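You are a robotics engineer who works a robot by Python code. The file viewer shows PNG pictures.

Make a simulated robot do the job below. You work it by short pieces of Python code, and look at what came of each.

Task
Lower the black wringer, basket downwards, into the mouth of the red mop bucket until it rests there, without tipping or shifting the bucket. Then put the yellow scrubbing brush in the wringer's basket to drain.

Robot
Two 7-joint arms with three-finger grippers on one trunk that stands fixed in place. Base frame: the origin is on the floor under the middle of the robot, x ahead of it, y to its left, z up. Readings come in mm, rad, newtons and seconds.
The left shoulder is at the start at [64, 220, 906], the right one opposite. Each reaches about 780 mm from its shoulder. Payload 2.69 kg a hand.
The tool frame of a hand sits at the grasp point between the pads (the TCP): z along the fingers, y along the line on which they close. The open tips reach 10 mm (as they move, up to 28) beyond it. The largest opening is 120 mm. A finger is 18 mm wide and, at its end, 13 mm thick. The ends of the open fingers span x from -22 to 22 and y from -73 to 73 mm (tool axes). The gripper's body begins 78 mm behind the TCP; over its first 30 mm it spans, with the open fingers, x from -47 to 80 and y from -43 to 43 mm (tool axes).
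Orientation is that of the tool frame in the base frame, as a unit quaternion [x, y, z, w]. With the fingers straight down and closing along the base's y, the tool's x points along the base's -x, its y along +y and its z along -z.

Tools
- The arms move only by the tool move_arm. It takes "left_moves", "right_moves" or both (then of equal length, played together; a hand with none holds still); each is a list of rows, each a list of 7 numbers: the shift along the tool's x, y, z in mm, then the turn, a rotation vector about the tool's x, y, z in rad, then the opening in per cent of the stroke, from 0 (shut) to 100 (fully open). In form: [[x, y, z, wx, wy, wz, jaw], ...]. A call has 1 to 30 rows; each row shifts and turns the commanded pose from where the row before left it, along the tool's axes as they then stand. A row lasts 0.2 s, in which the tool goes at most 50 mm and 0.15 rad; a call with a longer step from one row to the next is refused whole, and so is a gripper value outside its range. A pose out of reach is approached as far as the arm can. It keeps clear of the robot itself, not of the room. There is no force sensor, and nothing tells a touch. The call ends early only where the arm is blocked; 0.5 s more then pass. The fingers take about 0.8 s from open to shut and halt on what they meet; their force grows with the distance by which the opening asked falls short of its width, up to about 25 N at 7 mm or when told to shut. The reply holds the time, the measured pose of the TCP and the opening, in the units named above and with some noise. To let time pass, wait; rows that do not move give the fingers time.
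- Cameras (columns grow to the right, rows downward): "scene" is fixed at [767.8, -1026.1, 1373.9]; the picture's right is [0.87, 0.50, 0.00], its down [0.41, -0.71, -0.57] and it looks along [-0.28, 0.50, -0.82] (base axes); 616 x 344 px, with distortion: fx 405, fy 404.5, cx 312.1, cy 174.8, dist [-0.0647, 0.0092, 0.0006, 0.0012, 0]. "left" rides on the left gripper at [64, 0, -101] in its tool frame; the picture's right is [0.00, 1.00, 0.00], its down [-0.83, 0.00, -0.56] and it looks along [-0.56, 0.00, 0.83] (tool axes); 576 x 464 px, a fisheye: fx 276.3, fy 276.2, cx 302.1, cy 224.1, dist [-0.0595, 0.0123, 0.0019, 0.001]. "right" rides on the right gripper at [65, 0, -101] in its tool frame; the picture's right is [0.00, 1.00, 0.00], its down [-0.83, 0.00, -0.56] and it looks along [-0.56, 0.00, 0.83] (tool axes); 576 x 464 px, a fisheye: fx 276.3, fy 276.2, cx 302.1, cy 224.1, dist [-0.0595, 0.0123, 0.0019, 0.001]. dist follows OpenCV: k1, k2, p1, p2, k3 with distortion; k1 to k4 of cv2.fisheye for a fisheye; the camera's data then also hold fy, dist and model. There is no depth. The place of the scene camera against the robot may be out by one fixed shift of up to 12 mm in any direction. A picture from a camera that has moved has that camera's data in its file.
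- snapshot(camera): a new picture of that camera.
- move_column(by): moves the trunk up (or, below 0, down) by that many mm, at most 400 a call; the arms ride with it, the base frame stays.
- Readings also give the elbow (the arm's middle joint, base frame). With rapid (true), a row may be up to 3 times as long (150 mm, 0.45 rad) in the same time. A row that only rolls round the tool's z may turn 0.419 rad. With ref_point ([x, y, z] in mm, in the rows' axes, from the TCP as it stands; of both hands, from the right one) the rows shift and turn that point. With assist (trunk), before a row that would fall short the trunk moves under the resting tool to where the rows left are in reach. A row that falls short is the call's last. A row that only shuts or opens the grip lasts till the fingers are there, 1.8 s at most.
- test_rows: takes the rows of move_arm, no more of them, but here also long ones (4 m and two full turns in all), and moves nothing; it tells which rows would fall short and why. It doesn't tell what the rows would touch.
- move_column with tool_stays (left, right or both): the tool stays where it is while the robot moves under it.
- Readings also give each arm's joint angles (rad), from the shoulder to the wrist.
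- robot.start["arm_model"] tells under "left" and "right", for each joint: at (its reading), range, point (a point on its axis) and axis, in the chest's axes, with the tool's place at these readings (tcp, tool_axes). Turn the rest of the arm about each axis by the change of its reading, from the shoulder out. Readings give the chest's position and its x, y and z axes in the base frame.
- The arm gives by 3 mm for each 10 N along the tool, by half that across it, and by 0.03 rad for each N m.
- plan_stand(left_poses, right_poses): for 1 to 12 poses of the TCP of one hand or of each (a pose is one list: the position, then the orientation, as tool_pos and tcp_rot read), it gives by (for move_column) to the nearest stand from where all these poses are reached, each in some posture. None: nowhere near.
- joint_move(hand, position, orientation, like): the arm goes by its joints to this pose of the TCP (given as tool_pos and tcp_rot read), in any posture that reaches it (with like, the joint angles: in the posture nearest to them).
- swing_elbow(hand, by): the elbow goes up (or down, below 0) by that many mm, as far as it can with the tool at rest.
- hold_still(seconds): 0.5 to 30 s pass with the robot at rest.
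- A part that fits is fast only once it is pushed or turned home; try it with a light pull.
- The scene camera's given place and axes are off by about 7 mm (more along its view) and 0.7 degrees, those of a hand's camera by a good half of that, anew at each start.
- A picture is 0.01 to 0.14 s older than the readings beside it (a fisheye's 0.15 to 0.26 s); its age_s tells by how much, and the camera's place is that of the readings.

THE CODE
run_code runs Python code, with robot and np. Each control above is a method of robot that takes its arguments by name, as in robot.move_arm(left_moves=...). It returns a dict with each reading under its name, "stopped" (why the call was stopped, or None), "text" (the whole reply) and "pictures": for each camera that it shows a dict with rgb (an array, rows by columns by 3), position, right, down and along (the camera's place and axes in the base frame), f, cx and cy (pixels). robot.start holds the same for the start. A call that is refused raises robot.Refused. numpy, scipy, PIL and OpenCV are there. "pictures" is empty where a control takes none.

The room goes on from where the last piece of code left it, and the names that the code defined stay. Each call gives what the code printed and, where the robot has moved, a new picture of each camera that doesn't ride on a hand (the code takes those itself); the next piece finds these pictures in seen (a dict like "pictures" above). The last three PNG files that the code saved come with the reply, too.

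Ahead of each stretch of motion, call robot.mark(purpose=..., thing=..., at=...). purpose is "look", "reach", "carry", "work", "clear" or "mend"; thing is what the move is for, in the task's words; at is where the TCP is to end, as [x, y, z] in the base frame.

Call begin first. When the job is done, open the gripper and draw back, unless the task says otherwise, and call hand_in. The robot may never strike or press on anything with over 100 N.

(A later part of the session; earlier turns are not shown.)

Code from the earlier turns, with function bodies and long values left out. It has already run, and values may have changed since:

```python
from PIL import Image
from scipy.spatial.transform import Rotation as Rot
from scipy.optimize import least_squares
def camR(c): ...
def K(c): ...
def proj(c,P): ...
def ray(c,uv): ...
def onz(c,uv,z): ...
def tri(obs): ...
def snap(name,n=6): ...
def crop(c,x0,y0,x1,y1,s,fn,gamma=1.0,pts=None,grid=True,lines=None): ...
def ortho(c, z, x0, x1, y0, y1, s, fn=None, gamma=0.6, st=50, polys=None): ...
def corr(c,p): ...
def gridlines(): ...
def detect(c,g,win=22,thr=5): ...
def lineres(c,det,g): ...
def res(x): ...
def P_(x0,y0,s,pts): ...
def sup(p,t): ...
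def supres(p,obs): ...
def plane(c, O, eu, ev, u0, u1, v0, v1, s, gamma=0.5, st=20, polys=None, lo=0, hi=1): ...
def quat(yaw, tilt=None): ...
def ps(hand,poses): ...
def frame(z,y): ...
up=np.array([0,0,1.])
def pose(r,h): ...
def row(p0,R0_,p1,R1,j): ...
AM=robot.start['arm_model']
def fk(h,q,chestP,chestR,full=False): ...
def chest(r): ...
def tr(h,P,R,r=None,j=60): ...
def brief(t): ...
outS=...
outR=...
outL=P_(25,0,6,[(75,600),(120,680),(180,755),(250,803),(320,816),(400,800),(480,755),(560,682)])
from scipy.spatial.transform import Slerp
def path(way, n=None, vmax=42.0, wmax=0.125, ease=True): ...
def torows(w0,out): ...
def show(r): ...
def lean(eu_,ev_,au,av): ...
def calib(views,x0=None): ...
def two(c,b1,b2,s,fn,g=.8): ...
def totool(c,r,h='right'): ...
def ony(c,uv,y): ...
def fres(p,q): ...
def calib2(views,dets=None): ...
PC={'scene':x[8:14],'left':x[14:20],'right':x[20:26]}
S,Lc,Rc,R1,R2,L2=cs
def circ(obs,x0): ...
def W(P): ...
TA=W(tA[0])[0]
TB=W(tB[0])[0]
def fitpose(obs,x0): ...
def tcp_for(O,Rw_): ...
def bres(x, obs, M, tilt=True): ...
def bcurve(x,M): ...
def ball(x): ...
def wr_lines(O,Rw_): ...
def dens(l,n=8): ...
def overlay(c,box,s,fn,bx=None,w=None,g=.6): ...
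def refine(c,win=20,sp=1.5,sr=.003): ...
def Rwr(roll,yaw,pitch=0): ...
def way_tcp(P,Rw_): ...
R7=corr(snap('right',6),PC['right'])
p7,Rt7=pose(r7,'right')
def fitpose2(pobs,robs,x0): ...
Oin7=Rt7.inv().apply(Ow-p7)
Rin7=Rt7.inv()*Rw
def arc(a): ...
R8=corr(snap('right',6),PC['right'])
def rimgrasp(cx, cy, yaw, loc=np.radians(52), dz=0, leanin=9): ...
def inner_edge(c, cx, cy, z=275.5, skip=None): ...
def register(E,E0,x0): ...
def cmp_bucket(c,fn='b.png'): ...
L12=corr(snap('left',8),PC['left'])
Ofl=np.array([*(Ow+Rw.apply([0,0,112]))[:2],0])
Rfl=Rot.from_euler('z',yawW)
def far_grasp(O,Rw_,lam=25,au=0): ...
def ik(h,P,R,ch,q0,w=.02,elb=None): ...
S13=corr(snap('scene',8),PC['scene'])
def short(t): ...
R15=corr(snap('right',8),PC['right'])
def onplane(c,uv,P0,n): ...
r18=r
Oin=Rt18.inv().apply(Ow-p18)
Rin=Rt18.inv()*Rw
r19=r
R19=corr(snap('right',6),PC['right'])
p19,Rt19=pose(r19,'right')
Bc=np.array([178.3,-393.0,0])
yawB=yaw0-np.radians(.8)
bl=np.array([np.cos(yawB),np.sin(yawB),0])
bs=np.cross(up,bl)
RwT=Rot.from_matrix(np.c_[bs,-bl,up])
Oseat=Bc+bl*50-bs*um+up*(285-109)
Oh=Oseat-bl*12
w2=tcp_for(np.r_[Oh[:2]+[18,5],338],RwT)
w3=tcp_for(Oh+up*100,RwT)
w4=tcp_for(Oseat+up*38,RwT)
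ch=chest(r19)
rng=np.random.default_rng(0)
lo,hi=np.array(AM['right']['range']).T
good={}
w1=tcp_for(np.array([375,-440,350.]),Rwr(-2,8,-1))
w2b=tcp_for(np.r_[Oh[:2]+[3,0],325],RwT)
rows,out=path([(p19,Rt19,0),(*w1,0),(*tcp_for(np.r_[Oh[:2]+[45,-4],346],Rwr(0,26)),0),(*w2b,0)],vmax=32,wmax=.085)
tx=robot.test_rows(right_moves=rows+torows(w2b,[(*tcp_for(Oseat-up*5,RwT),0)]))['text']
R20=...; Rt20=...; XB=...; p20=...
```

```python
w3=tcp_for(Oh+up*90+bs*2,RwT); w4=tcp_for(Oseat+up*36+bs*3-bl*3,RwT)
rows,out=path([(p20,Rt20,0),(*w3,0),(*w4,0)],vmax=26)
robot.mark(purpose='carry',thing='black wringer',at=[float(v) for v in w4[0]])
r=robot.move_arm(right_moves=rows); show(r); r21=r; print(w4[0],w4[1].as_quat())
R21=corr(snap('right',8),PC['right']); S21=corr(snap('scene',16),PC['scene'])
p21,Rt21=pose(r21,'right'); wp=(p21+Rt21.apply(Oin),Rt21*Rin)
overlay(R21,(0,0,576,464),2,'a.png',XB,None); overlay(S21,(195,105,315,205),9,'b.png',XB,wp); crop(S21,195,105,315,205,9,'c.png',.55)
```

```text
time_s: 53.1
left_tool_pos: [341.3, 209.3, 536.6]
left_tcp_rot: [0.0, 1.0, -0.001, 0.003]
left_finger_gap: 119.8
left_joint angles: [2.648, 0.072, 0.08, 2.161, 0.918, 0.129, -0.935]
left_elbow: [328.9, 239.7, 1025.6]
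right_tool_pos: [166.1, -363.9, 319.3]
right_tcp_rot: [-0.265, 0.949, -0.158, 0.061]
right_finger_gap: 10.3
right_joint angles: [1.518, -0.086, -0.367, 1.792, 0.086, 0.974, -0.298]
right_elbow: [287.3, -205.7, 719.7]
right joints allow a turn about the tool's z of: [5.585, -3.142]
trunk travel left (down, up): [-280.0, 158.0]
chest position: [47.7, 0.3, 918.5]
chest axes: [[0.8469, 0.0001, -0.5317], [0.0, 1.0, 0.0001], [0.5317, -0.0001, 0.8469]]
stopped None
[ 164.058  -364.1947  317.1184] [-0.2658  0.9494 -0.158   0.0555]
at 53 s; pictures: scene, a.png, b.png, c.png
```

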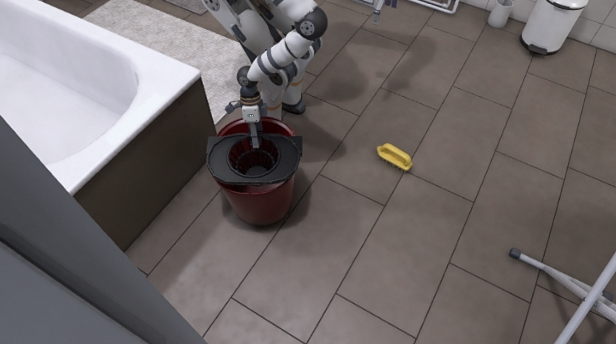

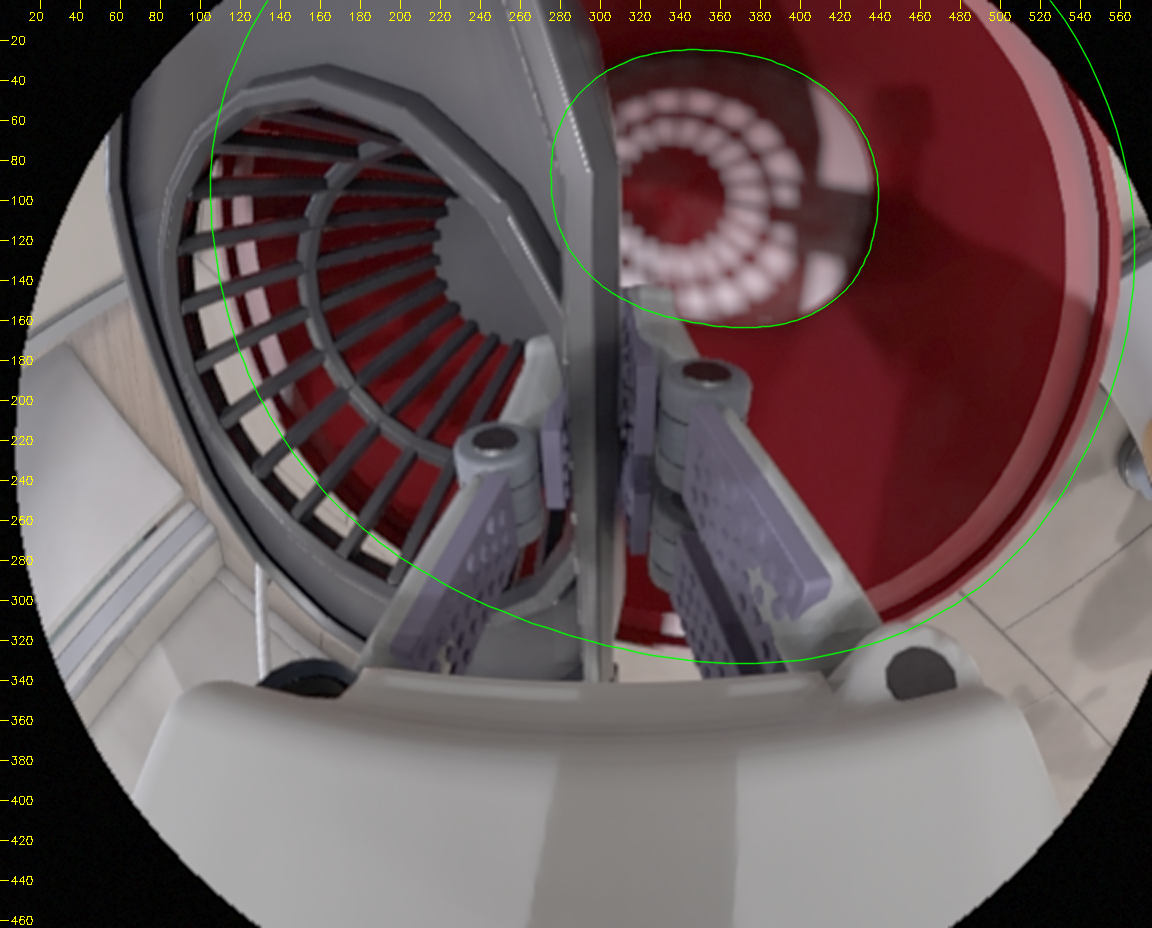

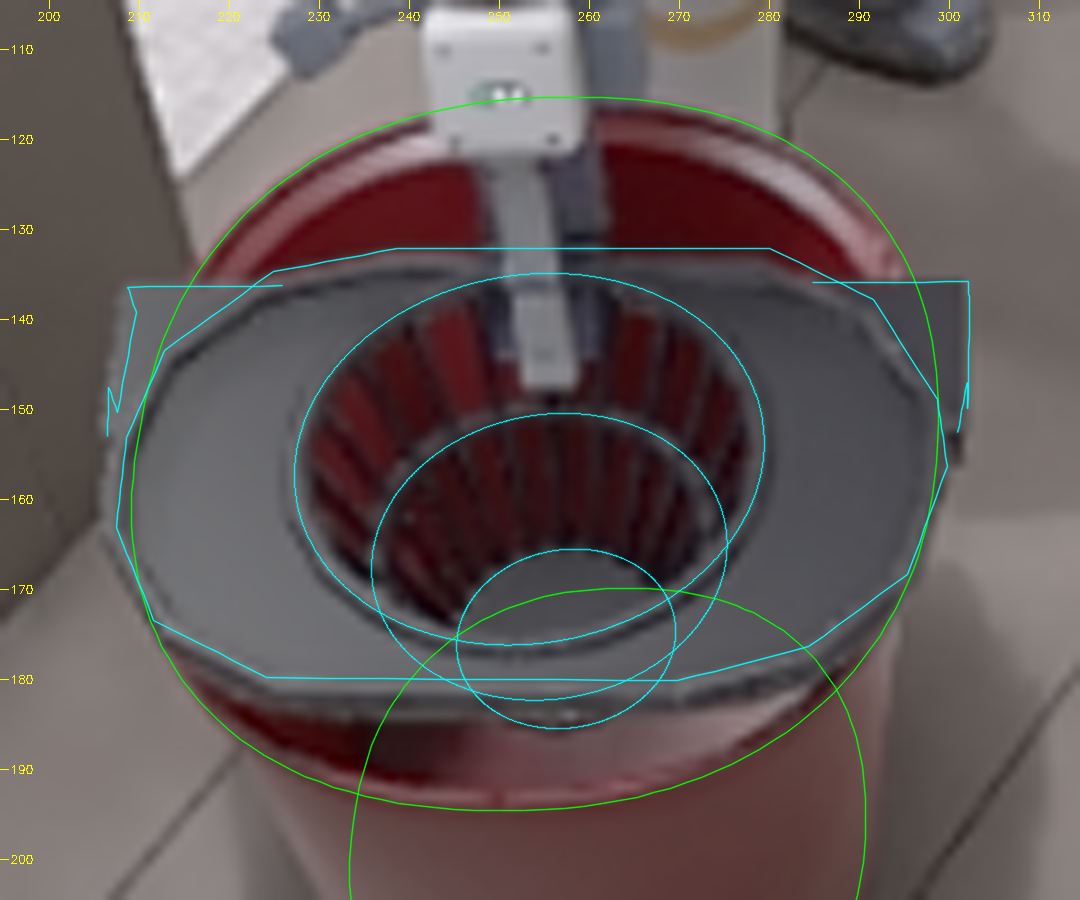

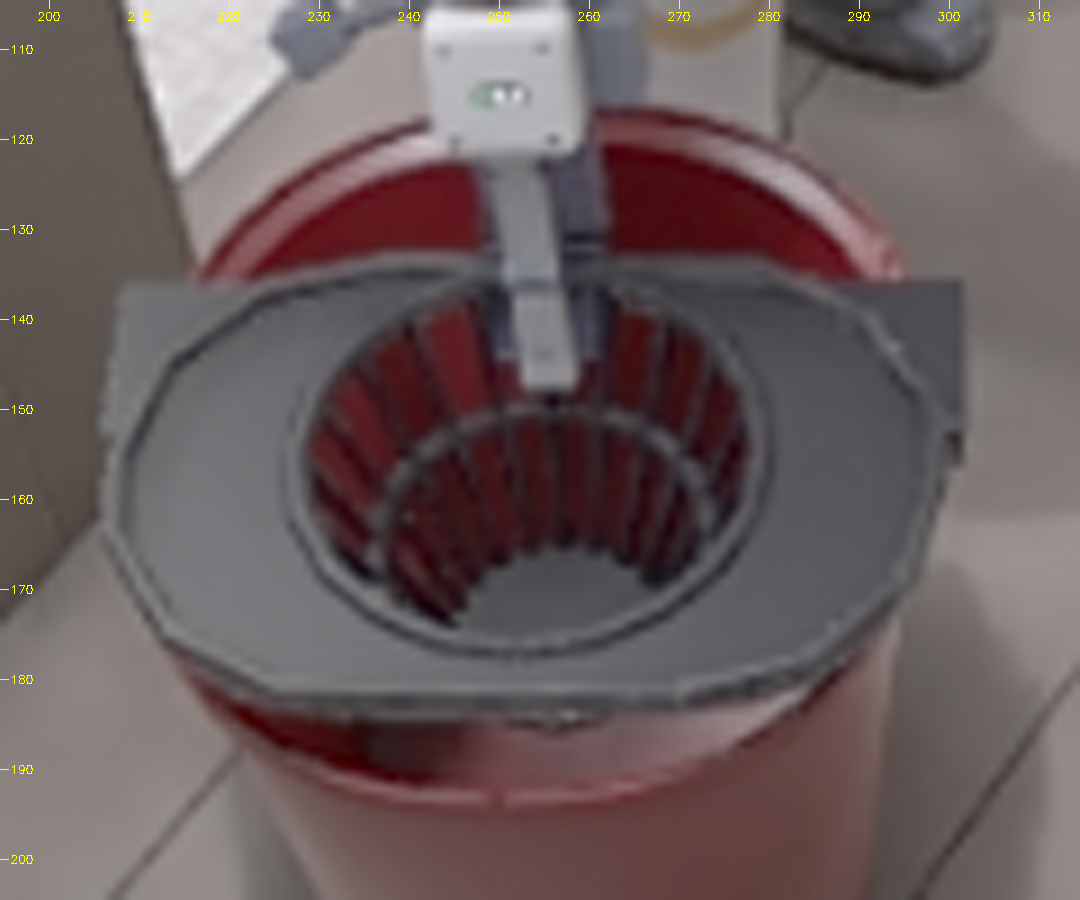

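```python
sA,sB=P_(195,105,9,[(121,285),(965,281)])
zt=(wp[0]+wp[1].apply(TA))[2],(wp[0]+wp[1].apply(TB))[2]; print('tab z',zt,np.degrees(wp[1].as_euler('xyz')))
def Bf(P): P=np.atleast_2d(P)-Bc; return np.c_[P@bs,P@bl,P[:,2]]
print('tabs by scene',Bf(onz(S21,[sA],zt[0])),Bf(onz(S21,[sB],zt[1])),'by arm',Bf(wp[0]+wp[1].apply(np.array([TA,TB]))))
print('rim L/R by scene',Bf(onz(S13,P_(195,105,6,[(810-720,330),(1342-720,280)]),285)))
o21=P_(0,0,2,[(1090,110),(1115,170),(1122,250),(1112,340),(1085,440),(1040,520),(980,580),(910,612),(640,641),(216,170),(222,250),(240,335),(270,425),(330,520)])
o20=P_(0,0,2,[(880,15),(940,80),(975,160),(983,240),(970,330),(935,410),(880,468),(815,493),(366,185),(368,240),(385,310),(420,380)])
o9=P_(0,0,2,[(76,215),(90,300),(125,385),(180,465),(250,522),(320,552),(420,560),(500,530),(560,480),(598,400),(613,300),(600,210)])
def ff(x):
    M=np.array([0,0,x[3],x[4],x[5],x[6],0]); X=x[:3]
    return np.r_[bres(X,[(R21,o21),(R20,o20)],M,False),bres(X-[1.5,-.6,-.014],[(S,outS),(Rc,outR),(Lc,outL)],M,False)]
so=least_squares(ff,[178,-393,yawB,285,169,150,2.26],loss='soft_l1'); print(so.x,np.degrees(so.x[2]),np.round(so.fun,1)); print(Bf([so.x[0],so.x[1],0]))
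def ff2(x):
    M=np.array([0,0,x[3],x[4],x[4]*150.4/169.2,2.26,0]); return np.r_[bres(x[:3],[(R21,o21),(R20,o20)],M,False),(x[2]-yawB)/.02]
so2=least_squares(ff2,[178,-393,yawB,285,169],loss='soft_l1'); print(so2.x,np.round(so2.fun,1)); print(Bf([so2.x[0],so2.x[1],0]))
crop(R21,270,270,400,350,9,'a.png',.55)
```

```text
tab z (np.float64(324.1901951764203), np.float64(329.7437332641559)) [-0.1698 -0.6164 30.9226]
tabs by scene [[-154.948   -37.0098  324.1902]] [[160.8572 -34.7093 329.7437]] by arm [[-152.3127  -35.1663  324.1902]
 [ 161.9516  -35.2965  329.7437]]
rim L/R by scene [[-147.4325   31.9238  285.    ]
 [ 148.7215   -4.0621  285.    ]]
[ 178.1808 -392.7949   -1.0107  283.5868  168.1578  150.2898    2.3226] -57.90622127627066 [-6.3 -3.4 -3.4 -3.1 -0.2  0.3 -1.  -7.5 -6.6 -2.1 -3.9 -1.9  8.  21.7  0.4 -0.  -0.5 -0.6  0.8  2.2  4.   0.7 -5.4 -4.2 -4.9 -1.7 -0.4 -1.3 -0.1
  0.8  1.   2.1 -0.1 -1.   0.4  0.   0.2  0.  -2.  -3.6 -2.5 -0.4 -1.  -1.1  1.8  1.1 -0.9  1.   0.  -0.3  2.2  2.8  2.1  2.   0.7  1.1  0.6  0.3
  1.2  1.7  0.6  0.2  1.3  2.2  2.5  4.2  3.   1.7  0.1 -1.5 -1.8 -0.9 -0.3]
[[ 0.0031 -0.2372  0.    ]]
[ 179.9557 -390.1935   -0.9947  283.5667  166.9339] [-3.2 -1.  -1.9 -2.5 -0.3  0.1 -1.  -7.3 -7.3  2.5 -0.9  0.5 10.3 23.2  4.8  3.6  1.7  0.2  0.6  2.1  4.3  0.9 -2.  -1.7 -2.5  0.2  1.8]
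[[ 2.862  -1.5579  0.    ]]
at 53 s; pictures: a.png
```

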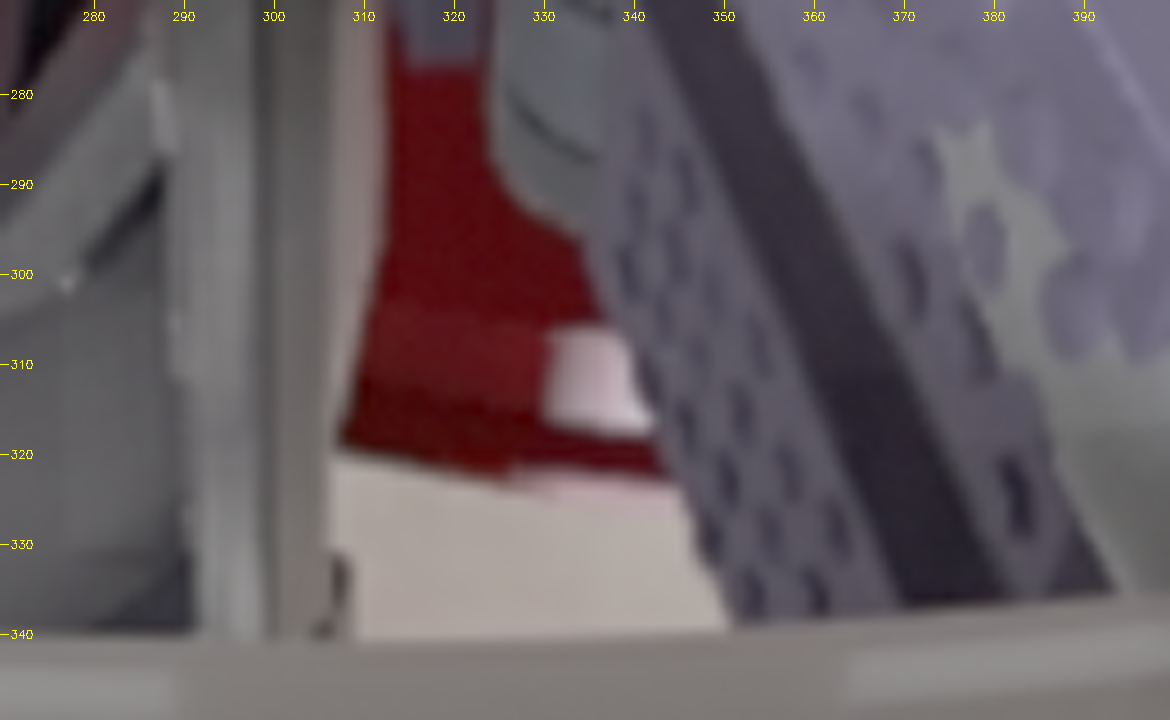

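```python
Onow=wp[0]; print(Bf(Onow))
Ofin=Onow-bs*2.7+bl*2; Ofin[2]=175.
a=tcp_for(np.r_[Ofin[:2],197],RwT); b=tcp_for(Ofin,RwT)
outs=[((p21+a[0])/2,Slerp([0,1],Rot.concatenate([Rt21,a[1]]))(.5),0),(*a,0),(a[0]+(b[0]-a[0])*.42,b[1],0),(a[0]+(b[0]-a[0])*.76,b[1],0),(*b,0)]
rows=torows((p21,Rt21),outs)
robot.mark(purpose='carry',thing='black wringer',at=[float(v) for v in b[0]])
r=robot.move_arm(right_moves=rows); show(r); r22=r; print(b[0],b[1].as_quat())
R22=corr(snap('right',8),PC['right']); S22=corr(snap('scene',16),PC['scene'])
p22,Rt22=pose(r22,'right'); wp=(p22+Rt22.apply(Oin),Rt22*Rin)
overlay(R22,(0,0,576,464),2,'a.png',None,None); overlay(S22,(195,105,315,235),8,'b.png',XB,None); crop(R22,270,270,400,350,9,'c.png',.55)
```

```text
[[  7.2265  48.1059 214.4395]]
time_s: 54.4
left_tool_pos: [341.1, 209.8, 536.4]
left_tcp_rot: [0.0, 1.0, -0.002, 0.003]
left_finger_gap: 119.8
left_joint angles: [2.646, 0.072, 0.08, 2.161, 0.918, 0.129, -0.935]
left_elbow: [328.9, 239.7, 1025.6]
right_tool_pos: [165.1, -370.0, 286.8]
right_tcp_rot: [-0.266, 0.948, -0.163, 0.061]
right_finger_gap: 10.2
right_joint angles: [1.422, -0.063, -0.368, 1.616, 0.119, 0.895, -0.321]
right_elbow: [269.7, -212.9, 699.4]
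right joints allow a turn about the tool's z of: [5.76, -3.316]
trunk travel left (down, up): [-280.0, 158.0]
chest position: [46.7, 0.3, 917.3]
chest axes: [[0.8472, -0.0004, -0.5312], [0.0, 1.0, -0.0008], [0.5312, 0.0007, 0.8472]]
stopped None
[ 165.9645 -366.6734  280.1184] [-0.2658  0.9494 -0.158   0.0555]
at 54 s; pictures: scene, a.png, b.png, c.png
```

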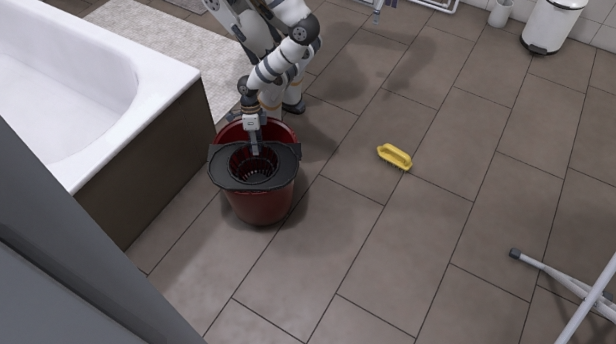

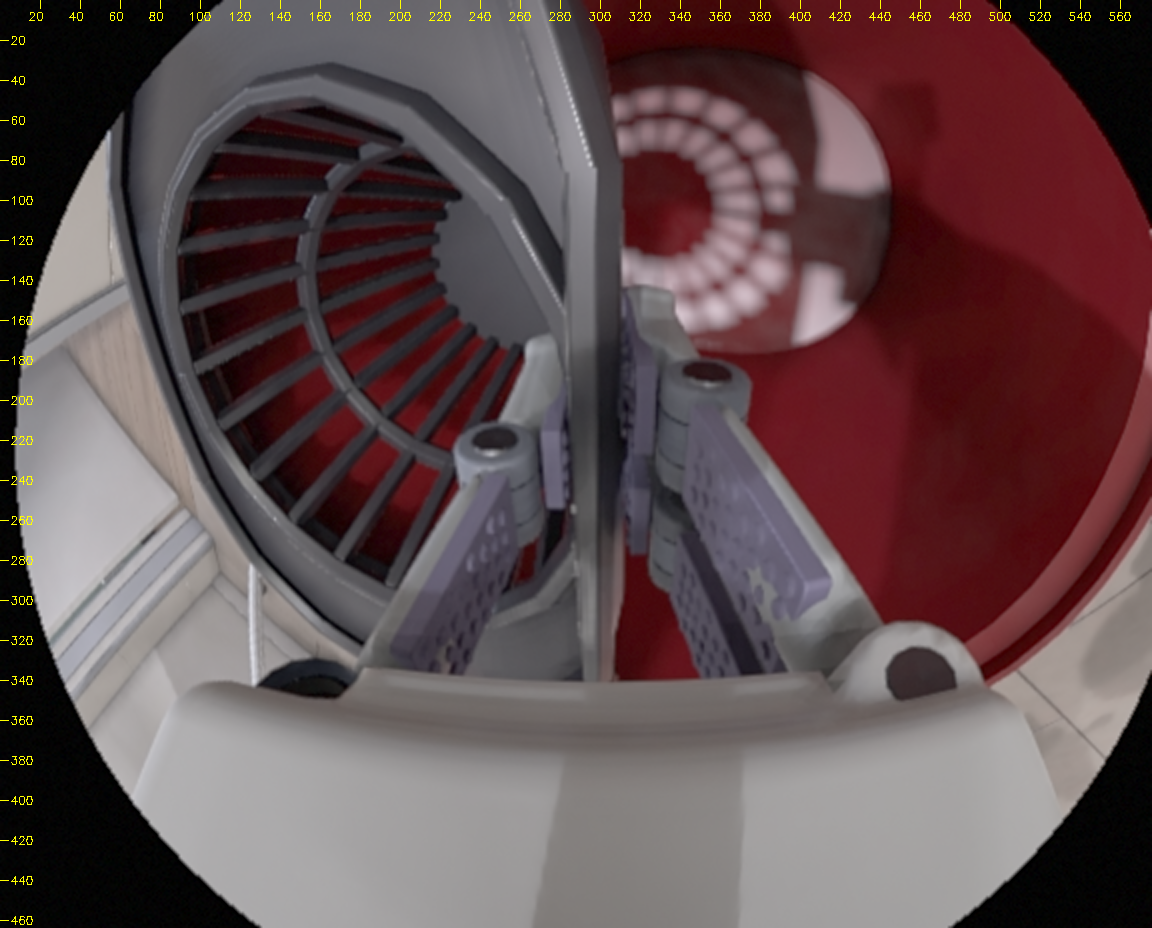

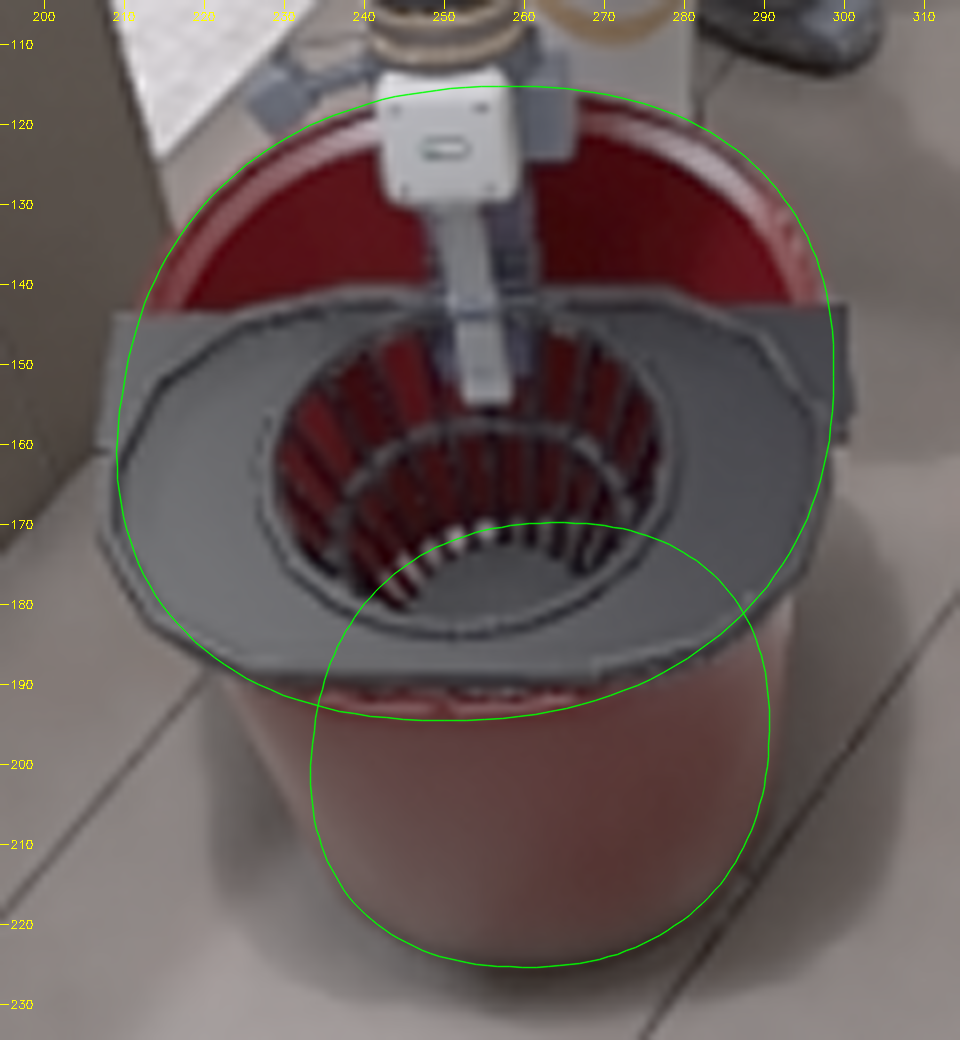

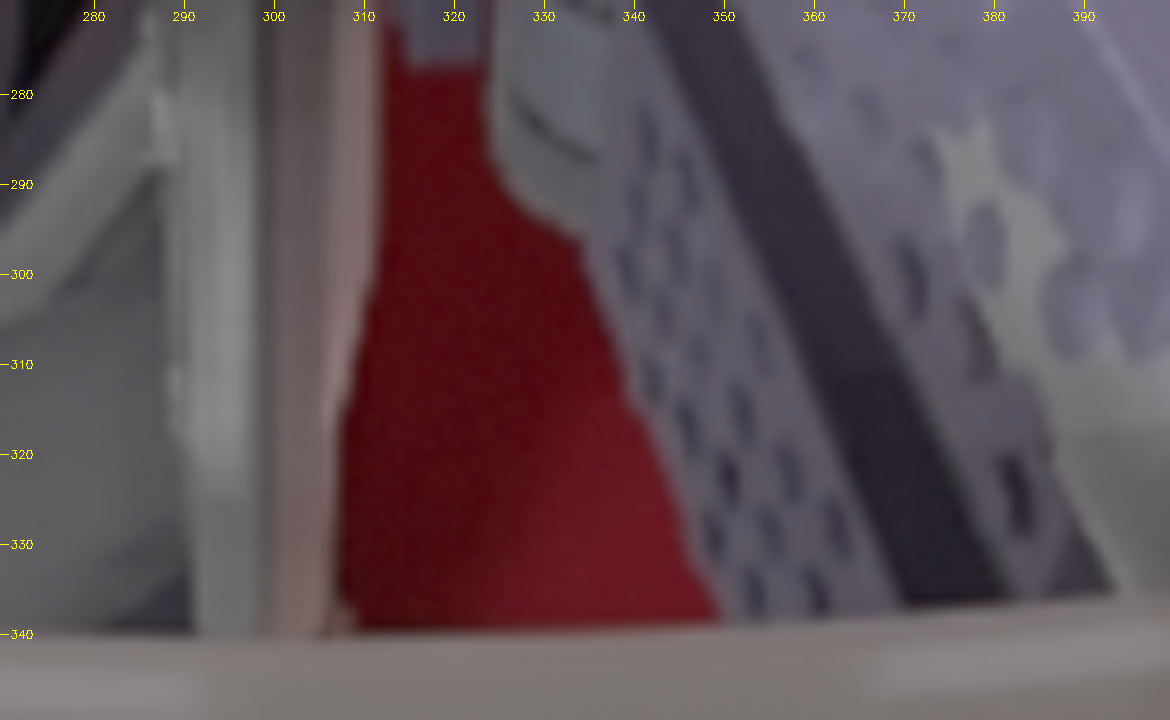

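```python
def zline(c,uv,O,Rw_,uvw):
    zs=np.arange(80,140,.25); P=Rw_.apply(np.c_[np.full(len(zs),uvw[0]),np.full(len(zs),uvw[1]),zs])+O
    d=np.linalg.norm(proj(c,P)-uv,axis=1); return zs[d.argmin()],round(d.min(),1)
print('hookA',[zline(L12,P_(0,150,6,[q])[0],Ofl,Rfl,(-157,83)) for q in((290,118),(335,97))])
print('plate edge tab side',[zline(L12,P_(0,150,6,[q])[0],Ofl,Rfl,(-55,88)) for q in((400,600),(442,630))])
print('R8 wall',[zline(R8,P_(170,0,3,[q])[0],Ofl,Rfl,(-80,-105)) for q in((395,98),(362,97),(303,120))])
print('R7 wall',[zline(R7,P_(200,0,3,[q])[0],p7+Rt7.apply(Oin7),Rt7*Rin7,(-80,-105)) for q in((325,88),(300,98),(232,112))])
sA,sB=P_(195,105,8,[(115,312),(850,304)])
zt=(wp[0]+wp[1].apply(TA))[2],(wp[0]+wp[1].apply(TB))[2]; print('tab z',zt,np.degrees(wp[1].as_euler('xyz')),wp[0])
print('tabs by scene',Bf(onz(S22,[sA],295)),Bf(onz(S22,[sB],295)))
crop(S22,200,130,235,180,18,'a.png',.55); crop(S22,280,130,315,180,18,'b.png',.55)
```

```text
hookA [(np.float64(115.5), np.float64(0.8)), (np.float64(99.75), np.float64(0.7))]
plate edge tab side [(np.float64(139.75), np.float64(17.8)), (np.float64(139.75), np.float64(26.3))]
R8 wall [(np.float64(127.5), np.float64(4.0)), (np.float64(122.5), np.float64(5.3)), (np.float64(112.0), np.float64(0.2))]
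R7 wall [(np.float64(119.25), np.float64(2.9)), (np.float64(116.0), np.float64(0.5)), (np.float64(106.5), np.float64(4.1))]
tab z (np.float64(292.1220075996699), np.float64(296.73087621126507)) [-0.7302 -0.4442 31.032 ] [ 208.584  -437.6257  182.7127]
tabs by scene [[-156.4348  -28.947   295.    ]] [[157.1335 -33.8755 295.    ]]
at 54 s; pictures: a.png, b.png
```

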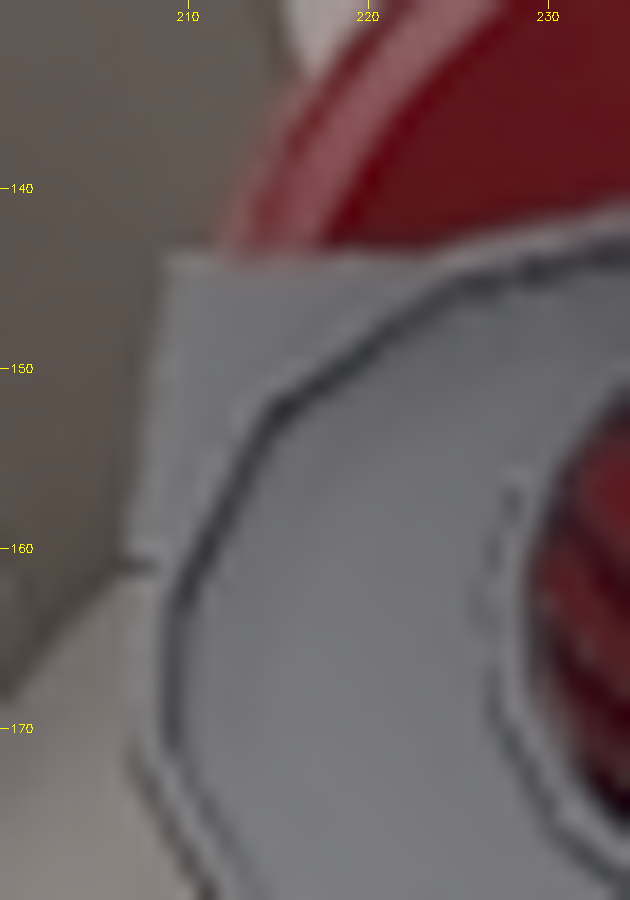

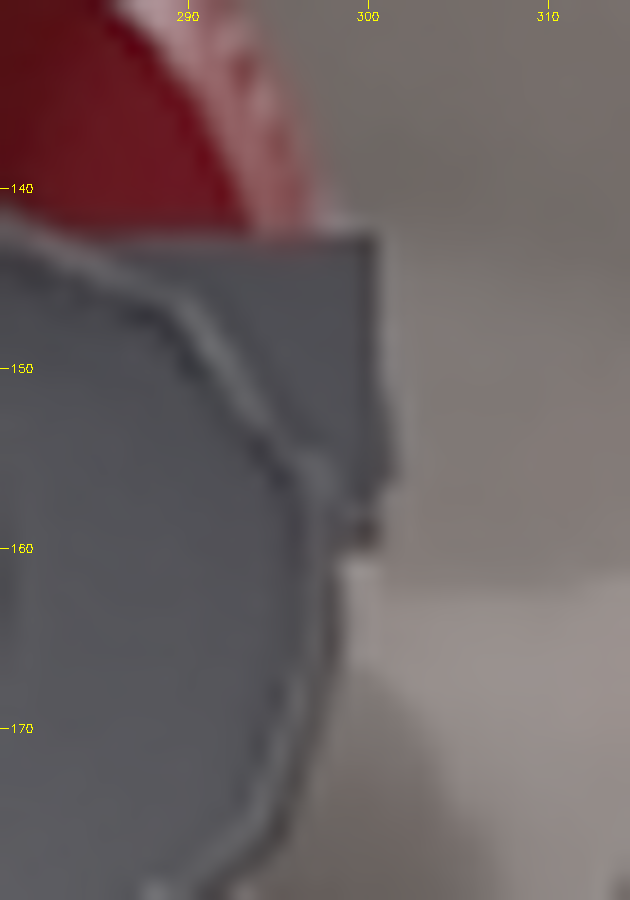

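```python
f22=Rt22.as_matrix()[:,2]
rows=[[0,0,-4.5,0,0,0,0],[0,0,0,0,0,0,32],[0,0,-14,0,0,0,32],[0,0,-30,0,0,0,36],[0,0,-32,0,0,0,45],[0,0,-15,0,0,0,50]]
robot.mark(purpose='clear',thing='black wringer',at=[float(v) for v in p22-f22*90])
r=robot.move_arm(right_moves=rows); show(r); r23=r
R23=corr(snap('right',8),PC['right']); S23=corr(snap('scene',16),PC['scene'])
overlay(R23,(0,0,576,464),2,'a.png',None,None); overlay(S23,(195,105,315,235),8,'b.png',XB,None)
Ob=np.array([467.4,43.2,0]); eb=np.array([157.6,-22.5,0]); eb/=np.linalg.norm(eb); nb=np.cross(up,eb)
ims=[plane(c,Ob,eb,up,-20,180,-10,110,4,gamma=.9) for c in (R7,R15,L2)]+[plane(c,Ob+up*z,eb,nb,-20,180,-60,60,4,gamma=.9) for c,z in ((Lc,33),(R19,33),(R19,85))]
Image.fromarray(np.hstack([np.vstack(ims[:3]),np.vstack(ims[3:])])).save('c.png')
```

```text
time_s: 56.4
left_tool_pos: [341.2, 209.4, 536.5]
left_tcp_rot: [0.0, 1.0, -0.001, 0.003]
left_finger_gap: 119.8
left_joint angles: [2.646, 0.07, 0.08, 2.161, 0.918, 0.129, -0.935]
left_elbow: [331.3, 239.0, 1028.6]
right_tool_pos: [145.8, -343.0, 369.7]
right_tcp_rot: [-0.266, 0.95, -0.157, 0.054]
right_finger_gap: 59.9
right_joint angles: [1.604, -0.148, -0.335, 2.056, 0.115, 1.122, -0.295]
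right_elbow: [300.4, -187.0, 737.5]
right joints allow a turn about the tool's z of: [5.061, -2.967]
trunk travel left (down, up): [-280.0, 158.0]
chest position: [46.9, -0.5, 918.4]
chest axes: [[0.8469, 0.0, -0.5317], [0.0, 1.0, 0.0], [0.5317, 0.0, 0.8469]]
stopped None
at 56 s; pictures: scene, a.png, b.png, c.png
```

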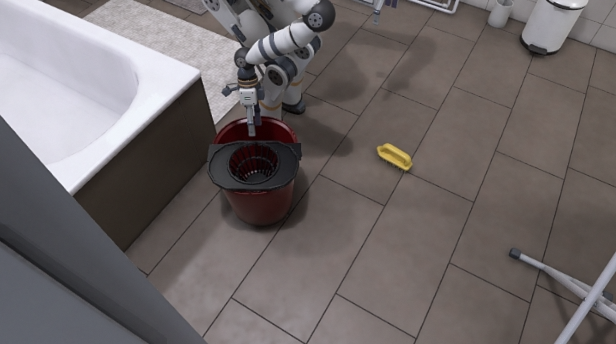

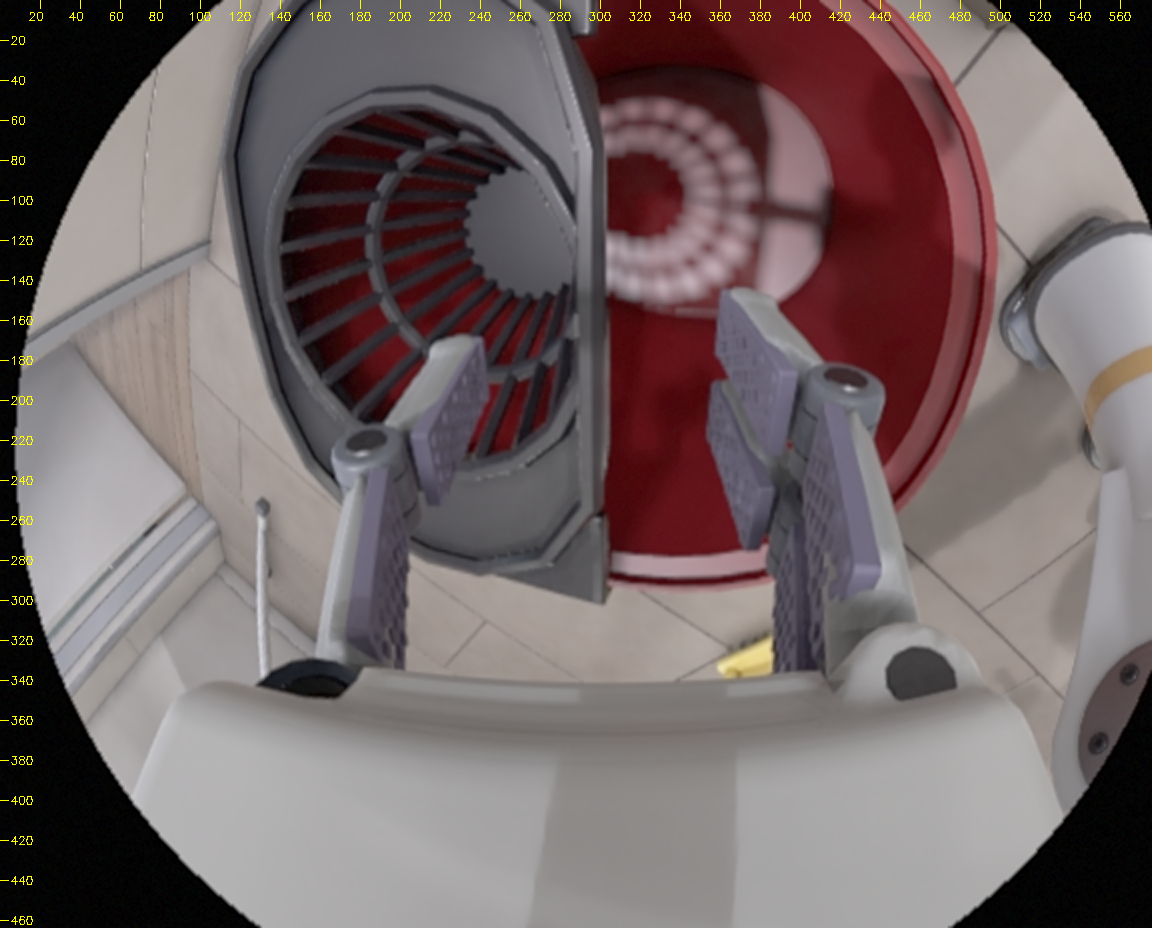

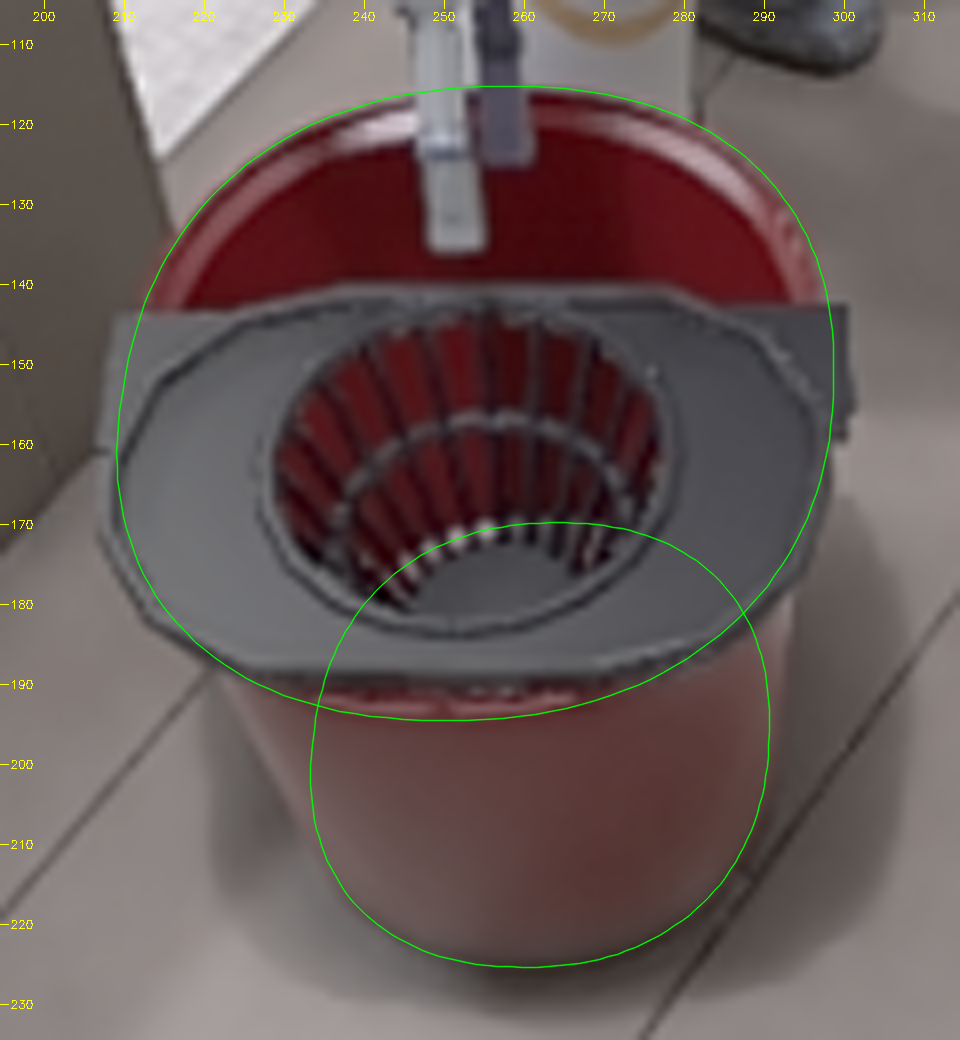

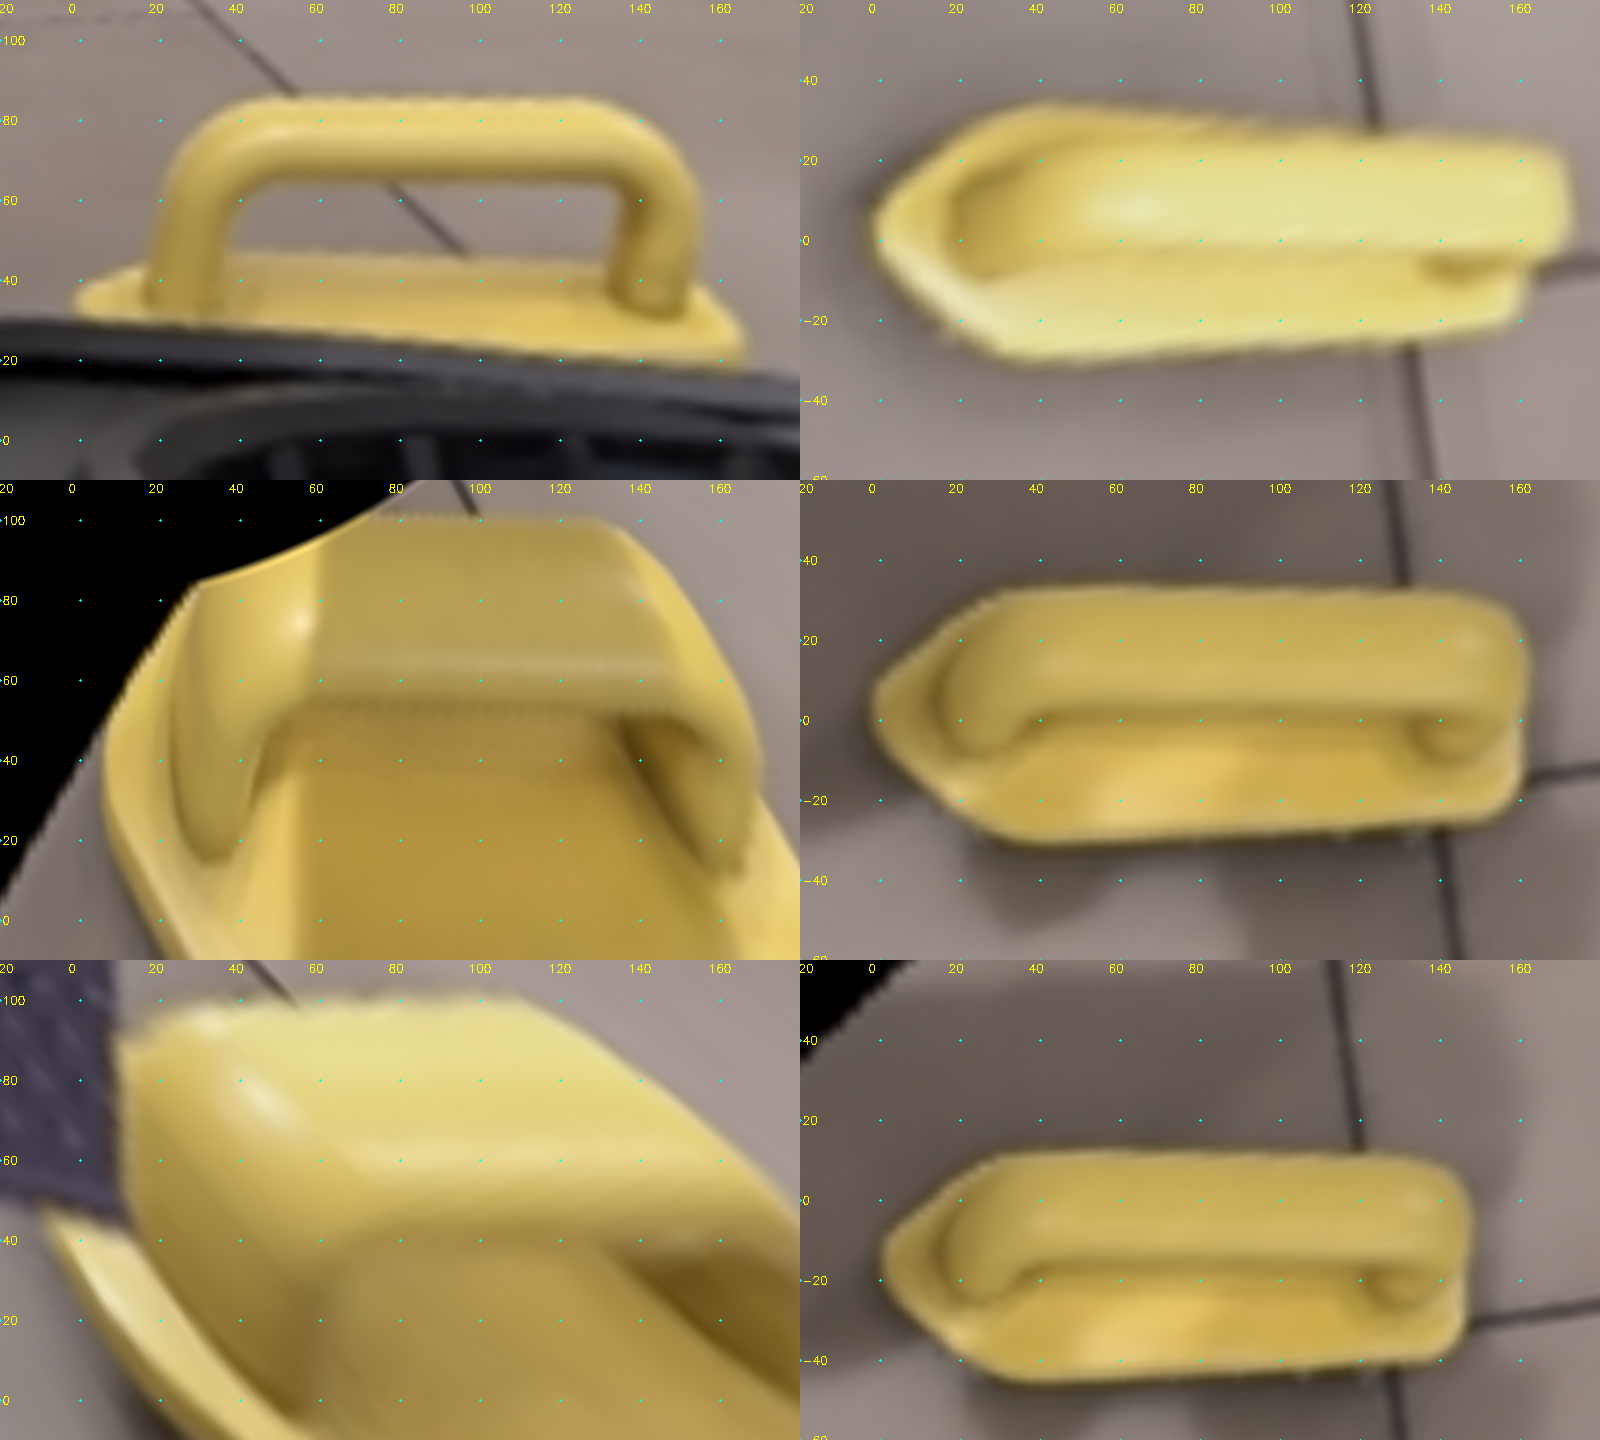

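```python
p23,Rt23=pose(r23,'right'); ch=chest(r23); q23=np.array(r23['right_joint angles']); chL=chest(r18)
def brush_grasp(x=58,a=32,s=0):
    R=frame(eb*np.tan(np.radians(a))+nb*np.tan(np.radians(s))-up,nb); return Ob+eb*x+nb*1+up*75,R
Pgb,Rgb=brush_grasp(); fgb=Rgb.as_matrix()[:,2]; Phi=Pgb-fgb*95+up*280; print(Pgb,Phi)
for name,P,c in(('hi',Phi,ch),('lo',Phi-up*280,chL),('grasp',Pgb,chL)):
    sols=[]
    for i in range(25):
        q,e=ik('right',P,Rgb,c,rng.uniform(lo,hi),w=.0003)
        if e<.5: sols.append(np.r_[q,fk('right',q,*c,full=True)[2][3]])
    sols=np.array(sols); sols=sols[np.argsort(sols[:,2])]; print(name)
    for s in sols[::3]: print(np.round(s[:7],2),np.round(s[7:]))
sl=Slerp([0,1],Rot.concatenate([Rt23,Rgb])); cands={}
for name,mid,a,vm in(('a',[330,-250,430],.4,38),('b',[420,-260,440],.5,38),('c',[400,-330,430],.7,38),('d',[300,-200,440],.6,38)):
    rows,out=path([(p23,Rt23,50),(np.array(mid,float),sl(a),55),(Phi,Rgb,55)],vmax=vm,wmax=.11); cands[name]=rows
    print(name,len(rows),short(robot.test_rows(right_moves=rows)['text']))
```

```text
[524.9591  35.9926  75.    ] [475.1221  43.1077 435.5646]
hi
[ 1.96 -0.38  0.53  1.18  1.07  0.83 -0.89] [321. -99. 838.]
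[ 1.96 -0.38  0.53  1.18 -2.07 -0.83  2.25] [321. -99. 838.]
[ 1.89 -0.29  0.68  1.18  0.95  0.93 -0.97] [ 325. -120.  821.]
[ 1.76 -0.17  0.93  1.18  0.76  1.08 -1.12] [ 322. -150.  789.]
[ 1.34 -0.04  1.61  1.18  0.23  1.3  -1.57] [ 268. -182.  702.]
[ 1.11 -0.09  1.97  1.18 -0.07  1.32 -1.83] [ 223. -169.  668.]
lo
[ 2.22 -0.38  0.57  1.41  0.92  1.   -0.66] [386. -97. 561.]
[ 2.17 -0.31  0.65  1.41  0.85  1.07 -0.73] [ 389. -113.  548.]
[ 2.03 -0.17  0.87  1.41 -2.46 -1.22  2.24] [ 387. -149.  512.]
[ 1.67  0.01  1.35  1.41 -2.84 -1.42  1.85] [ 343. -194.  433.]
[ 1.12 -0.07  2.06  1.41  2.84 -1.42  1.25] [ 226. -175.  359.]
[ 0.9  -0.23  2.37  1.41  2.57 -1.3   0.98] [ 170. -133.  356.]
[ 0.8  -0.36  2.55  1.41  2.43 -1.19  0.83] [ 144. -102.  364.]
grasp
[ 1.87 -0.38  0.48  0.8   0.95  0.77 -0.98] [347. -99. 477.]
[ 1.83 -0.32  0.66  0.8   0.81  0.84 -1.05] [ 346. -113.  466.]
[ 1.65 -0.18  1.15  0.8   0.43  0.97 -1.29] [ 329. -141.  432.]
[ 1.44 -0.15  1.66  0.8   0.04  1.03 -1.56] [ 294. -149.  400.]
[ 1.27 -0.2   2.06  0.8  -0.27  1.01 -1.78] [ 262. -138.  384.]
a 16 every row is in reach
b 18 every row is in reach
c 20 every row is in reach
d 16 every row is in reach
at 56 s; pictures: scene
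```

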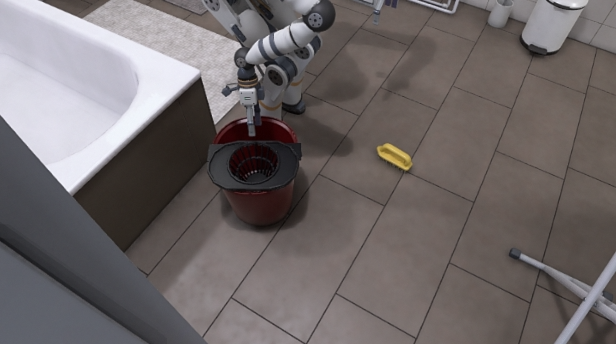

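```python
qb,e=ik('right',Phi,Rgb,ch,np.array([1.8,-.2,.85,1.18,.82,1.03,-1.07]),w=.003); print(qb,e)
for a in np.linspace(0,1,11):
    P,R,pts=fk('right',q23+(qb-q23)*a,*ch,full=True); print(np.round(P),np.round(R.as_matrix()[:,2],2),np.round(pts[3]),np.round(pts[5]))
```

```text
[ 1.8046 -0.2025  0.8508  1.1773  0.8188  1.0342 -1.0693] 2.1815527697445076e-08
[ 147. -343.  370.] [ 0.19 -0.27 -0.94] [ 300. -187.  739.] [ 106. -283.  578.]
[ 177. -298.  348.] [ 0.26 -0.22 -0.94] [ 303. -182.  743.] [ 120. -249.  556.]
[ 210. -251.  334.] [ 0.33 -0.18 -0.93] [ 305. -177.  748.] [ 137. -212.  539.]
[ 244. -205.  327.] [ 0.39 -0.15 -0.91] [ 307. -173.  753.] [ 158. -172.  528.]
[ 278. -160.  327.] [ 0.44 -0.13 -0.89] [ 310. -168.  759.] [ 182. -132.  523.]
[ 313. -118.  334.] [ 0.48 -0.12 -0.87] [ 312. -163.  765.] [208. -92. 526.]
[348. -78. 346.] [ 0.51 -0.11 -0.85] [ 315. -158.  771.] [236. -54. 534.]
[382. -42. 363.] [ 0.53 -0.1  -0.84] [ 317. -154.  778.] [266. -19. 549.]
[415. -10. 384.] [ 0.54 -0.1  -0.84] [ 319. -149.  785.] [297.  12. 569.]
[446.  19. 409.] [ 0.53 -0.09 -0.84] [ 322. -145.  792.] [328.  39. 594.]
[475.  43. 436.] [ 0.52 -0.07 -0.85] [ 324. -141.  800.] [359.  60. 622.]
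at 56 s; pictures: none, as the robot has not moved
```

```python
robot.mark(purpose='reach',thing='yellow scrubbing brush',at=[float(v) for v in Phi])
r=robot.move_arm(right_moves=cands['a']); show(r); r24=r; print(Phi,Rgb.as_quat())
S24=corr(snap('scene',16),PC['scene']); overlay(S24,(195,105,315,235),8,'b.png',XB,None)
R24=corr(snap('right',6),PC['right']); crop(R24,0,0,576,464,2,'a.png',.8)
```

```text
time_s: 60.1
left_tool_pos: [341.2, 209.4, 536.4]
left_tcp_rot: [0.0, 1.0, -0.001, 0.003]
left_finger_gap: 119.8
left_joint angles: [2.635, 0.073, 0.082, 2.154, 0.916, 0.133, -0.935]
left_elbow: [328.8, 240.2, 1025.0]
right_tool_pos: [474.9, 45.9, 434.5]
right_tcp_rot: [0.069, 0.959, -0.022, 0.274]
right_finger_gap: 65.6
right_joint angles: [1.841, -0.264, 0.747, 1.15, 0.904, 0.972, -1.021]
right_elbow: [321.9, -127.1, 812.0]
right joints allow a turn about the tool's z of: [5.061, -2.094]
trunk travel left (down, up): [-280.0, 158.0]
chest position: [47.5, 0.1, 920.0]
chest axes: [[0.8484, 0.0, -0.5293], [0.0, 1.0, 0.0], [0.5293, 0.0, 0.8484]]
stopped None
[475.1221  43.1077 435.5646] [ 0.0681  0.9588 -0.0195  0.2749]
at 60 s; pictures: scene, b.png, a.png
```

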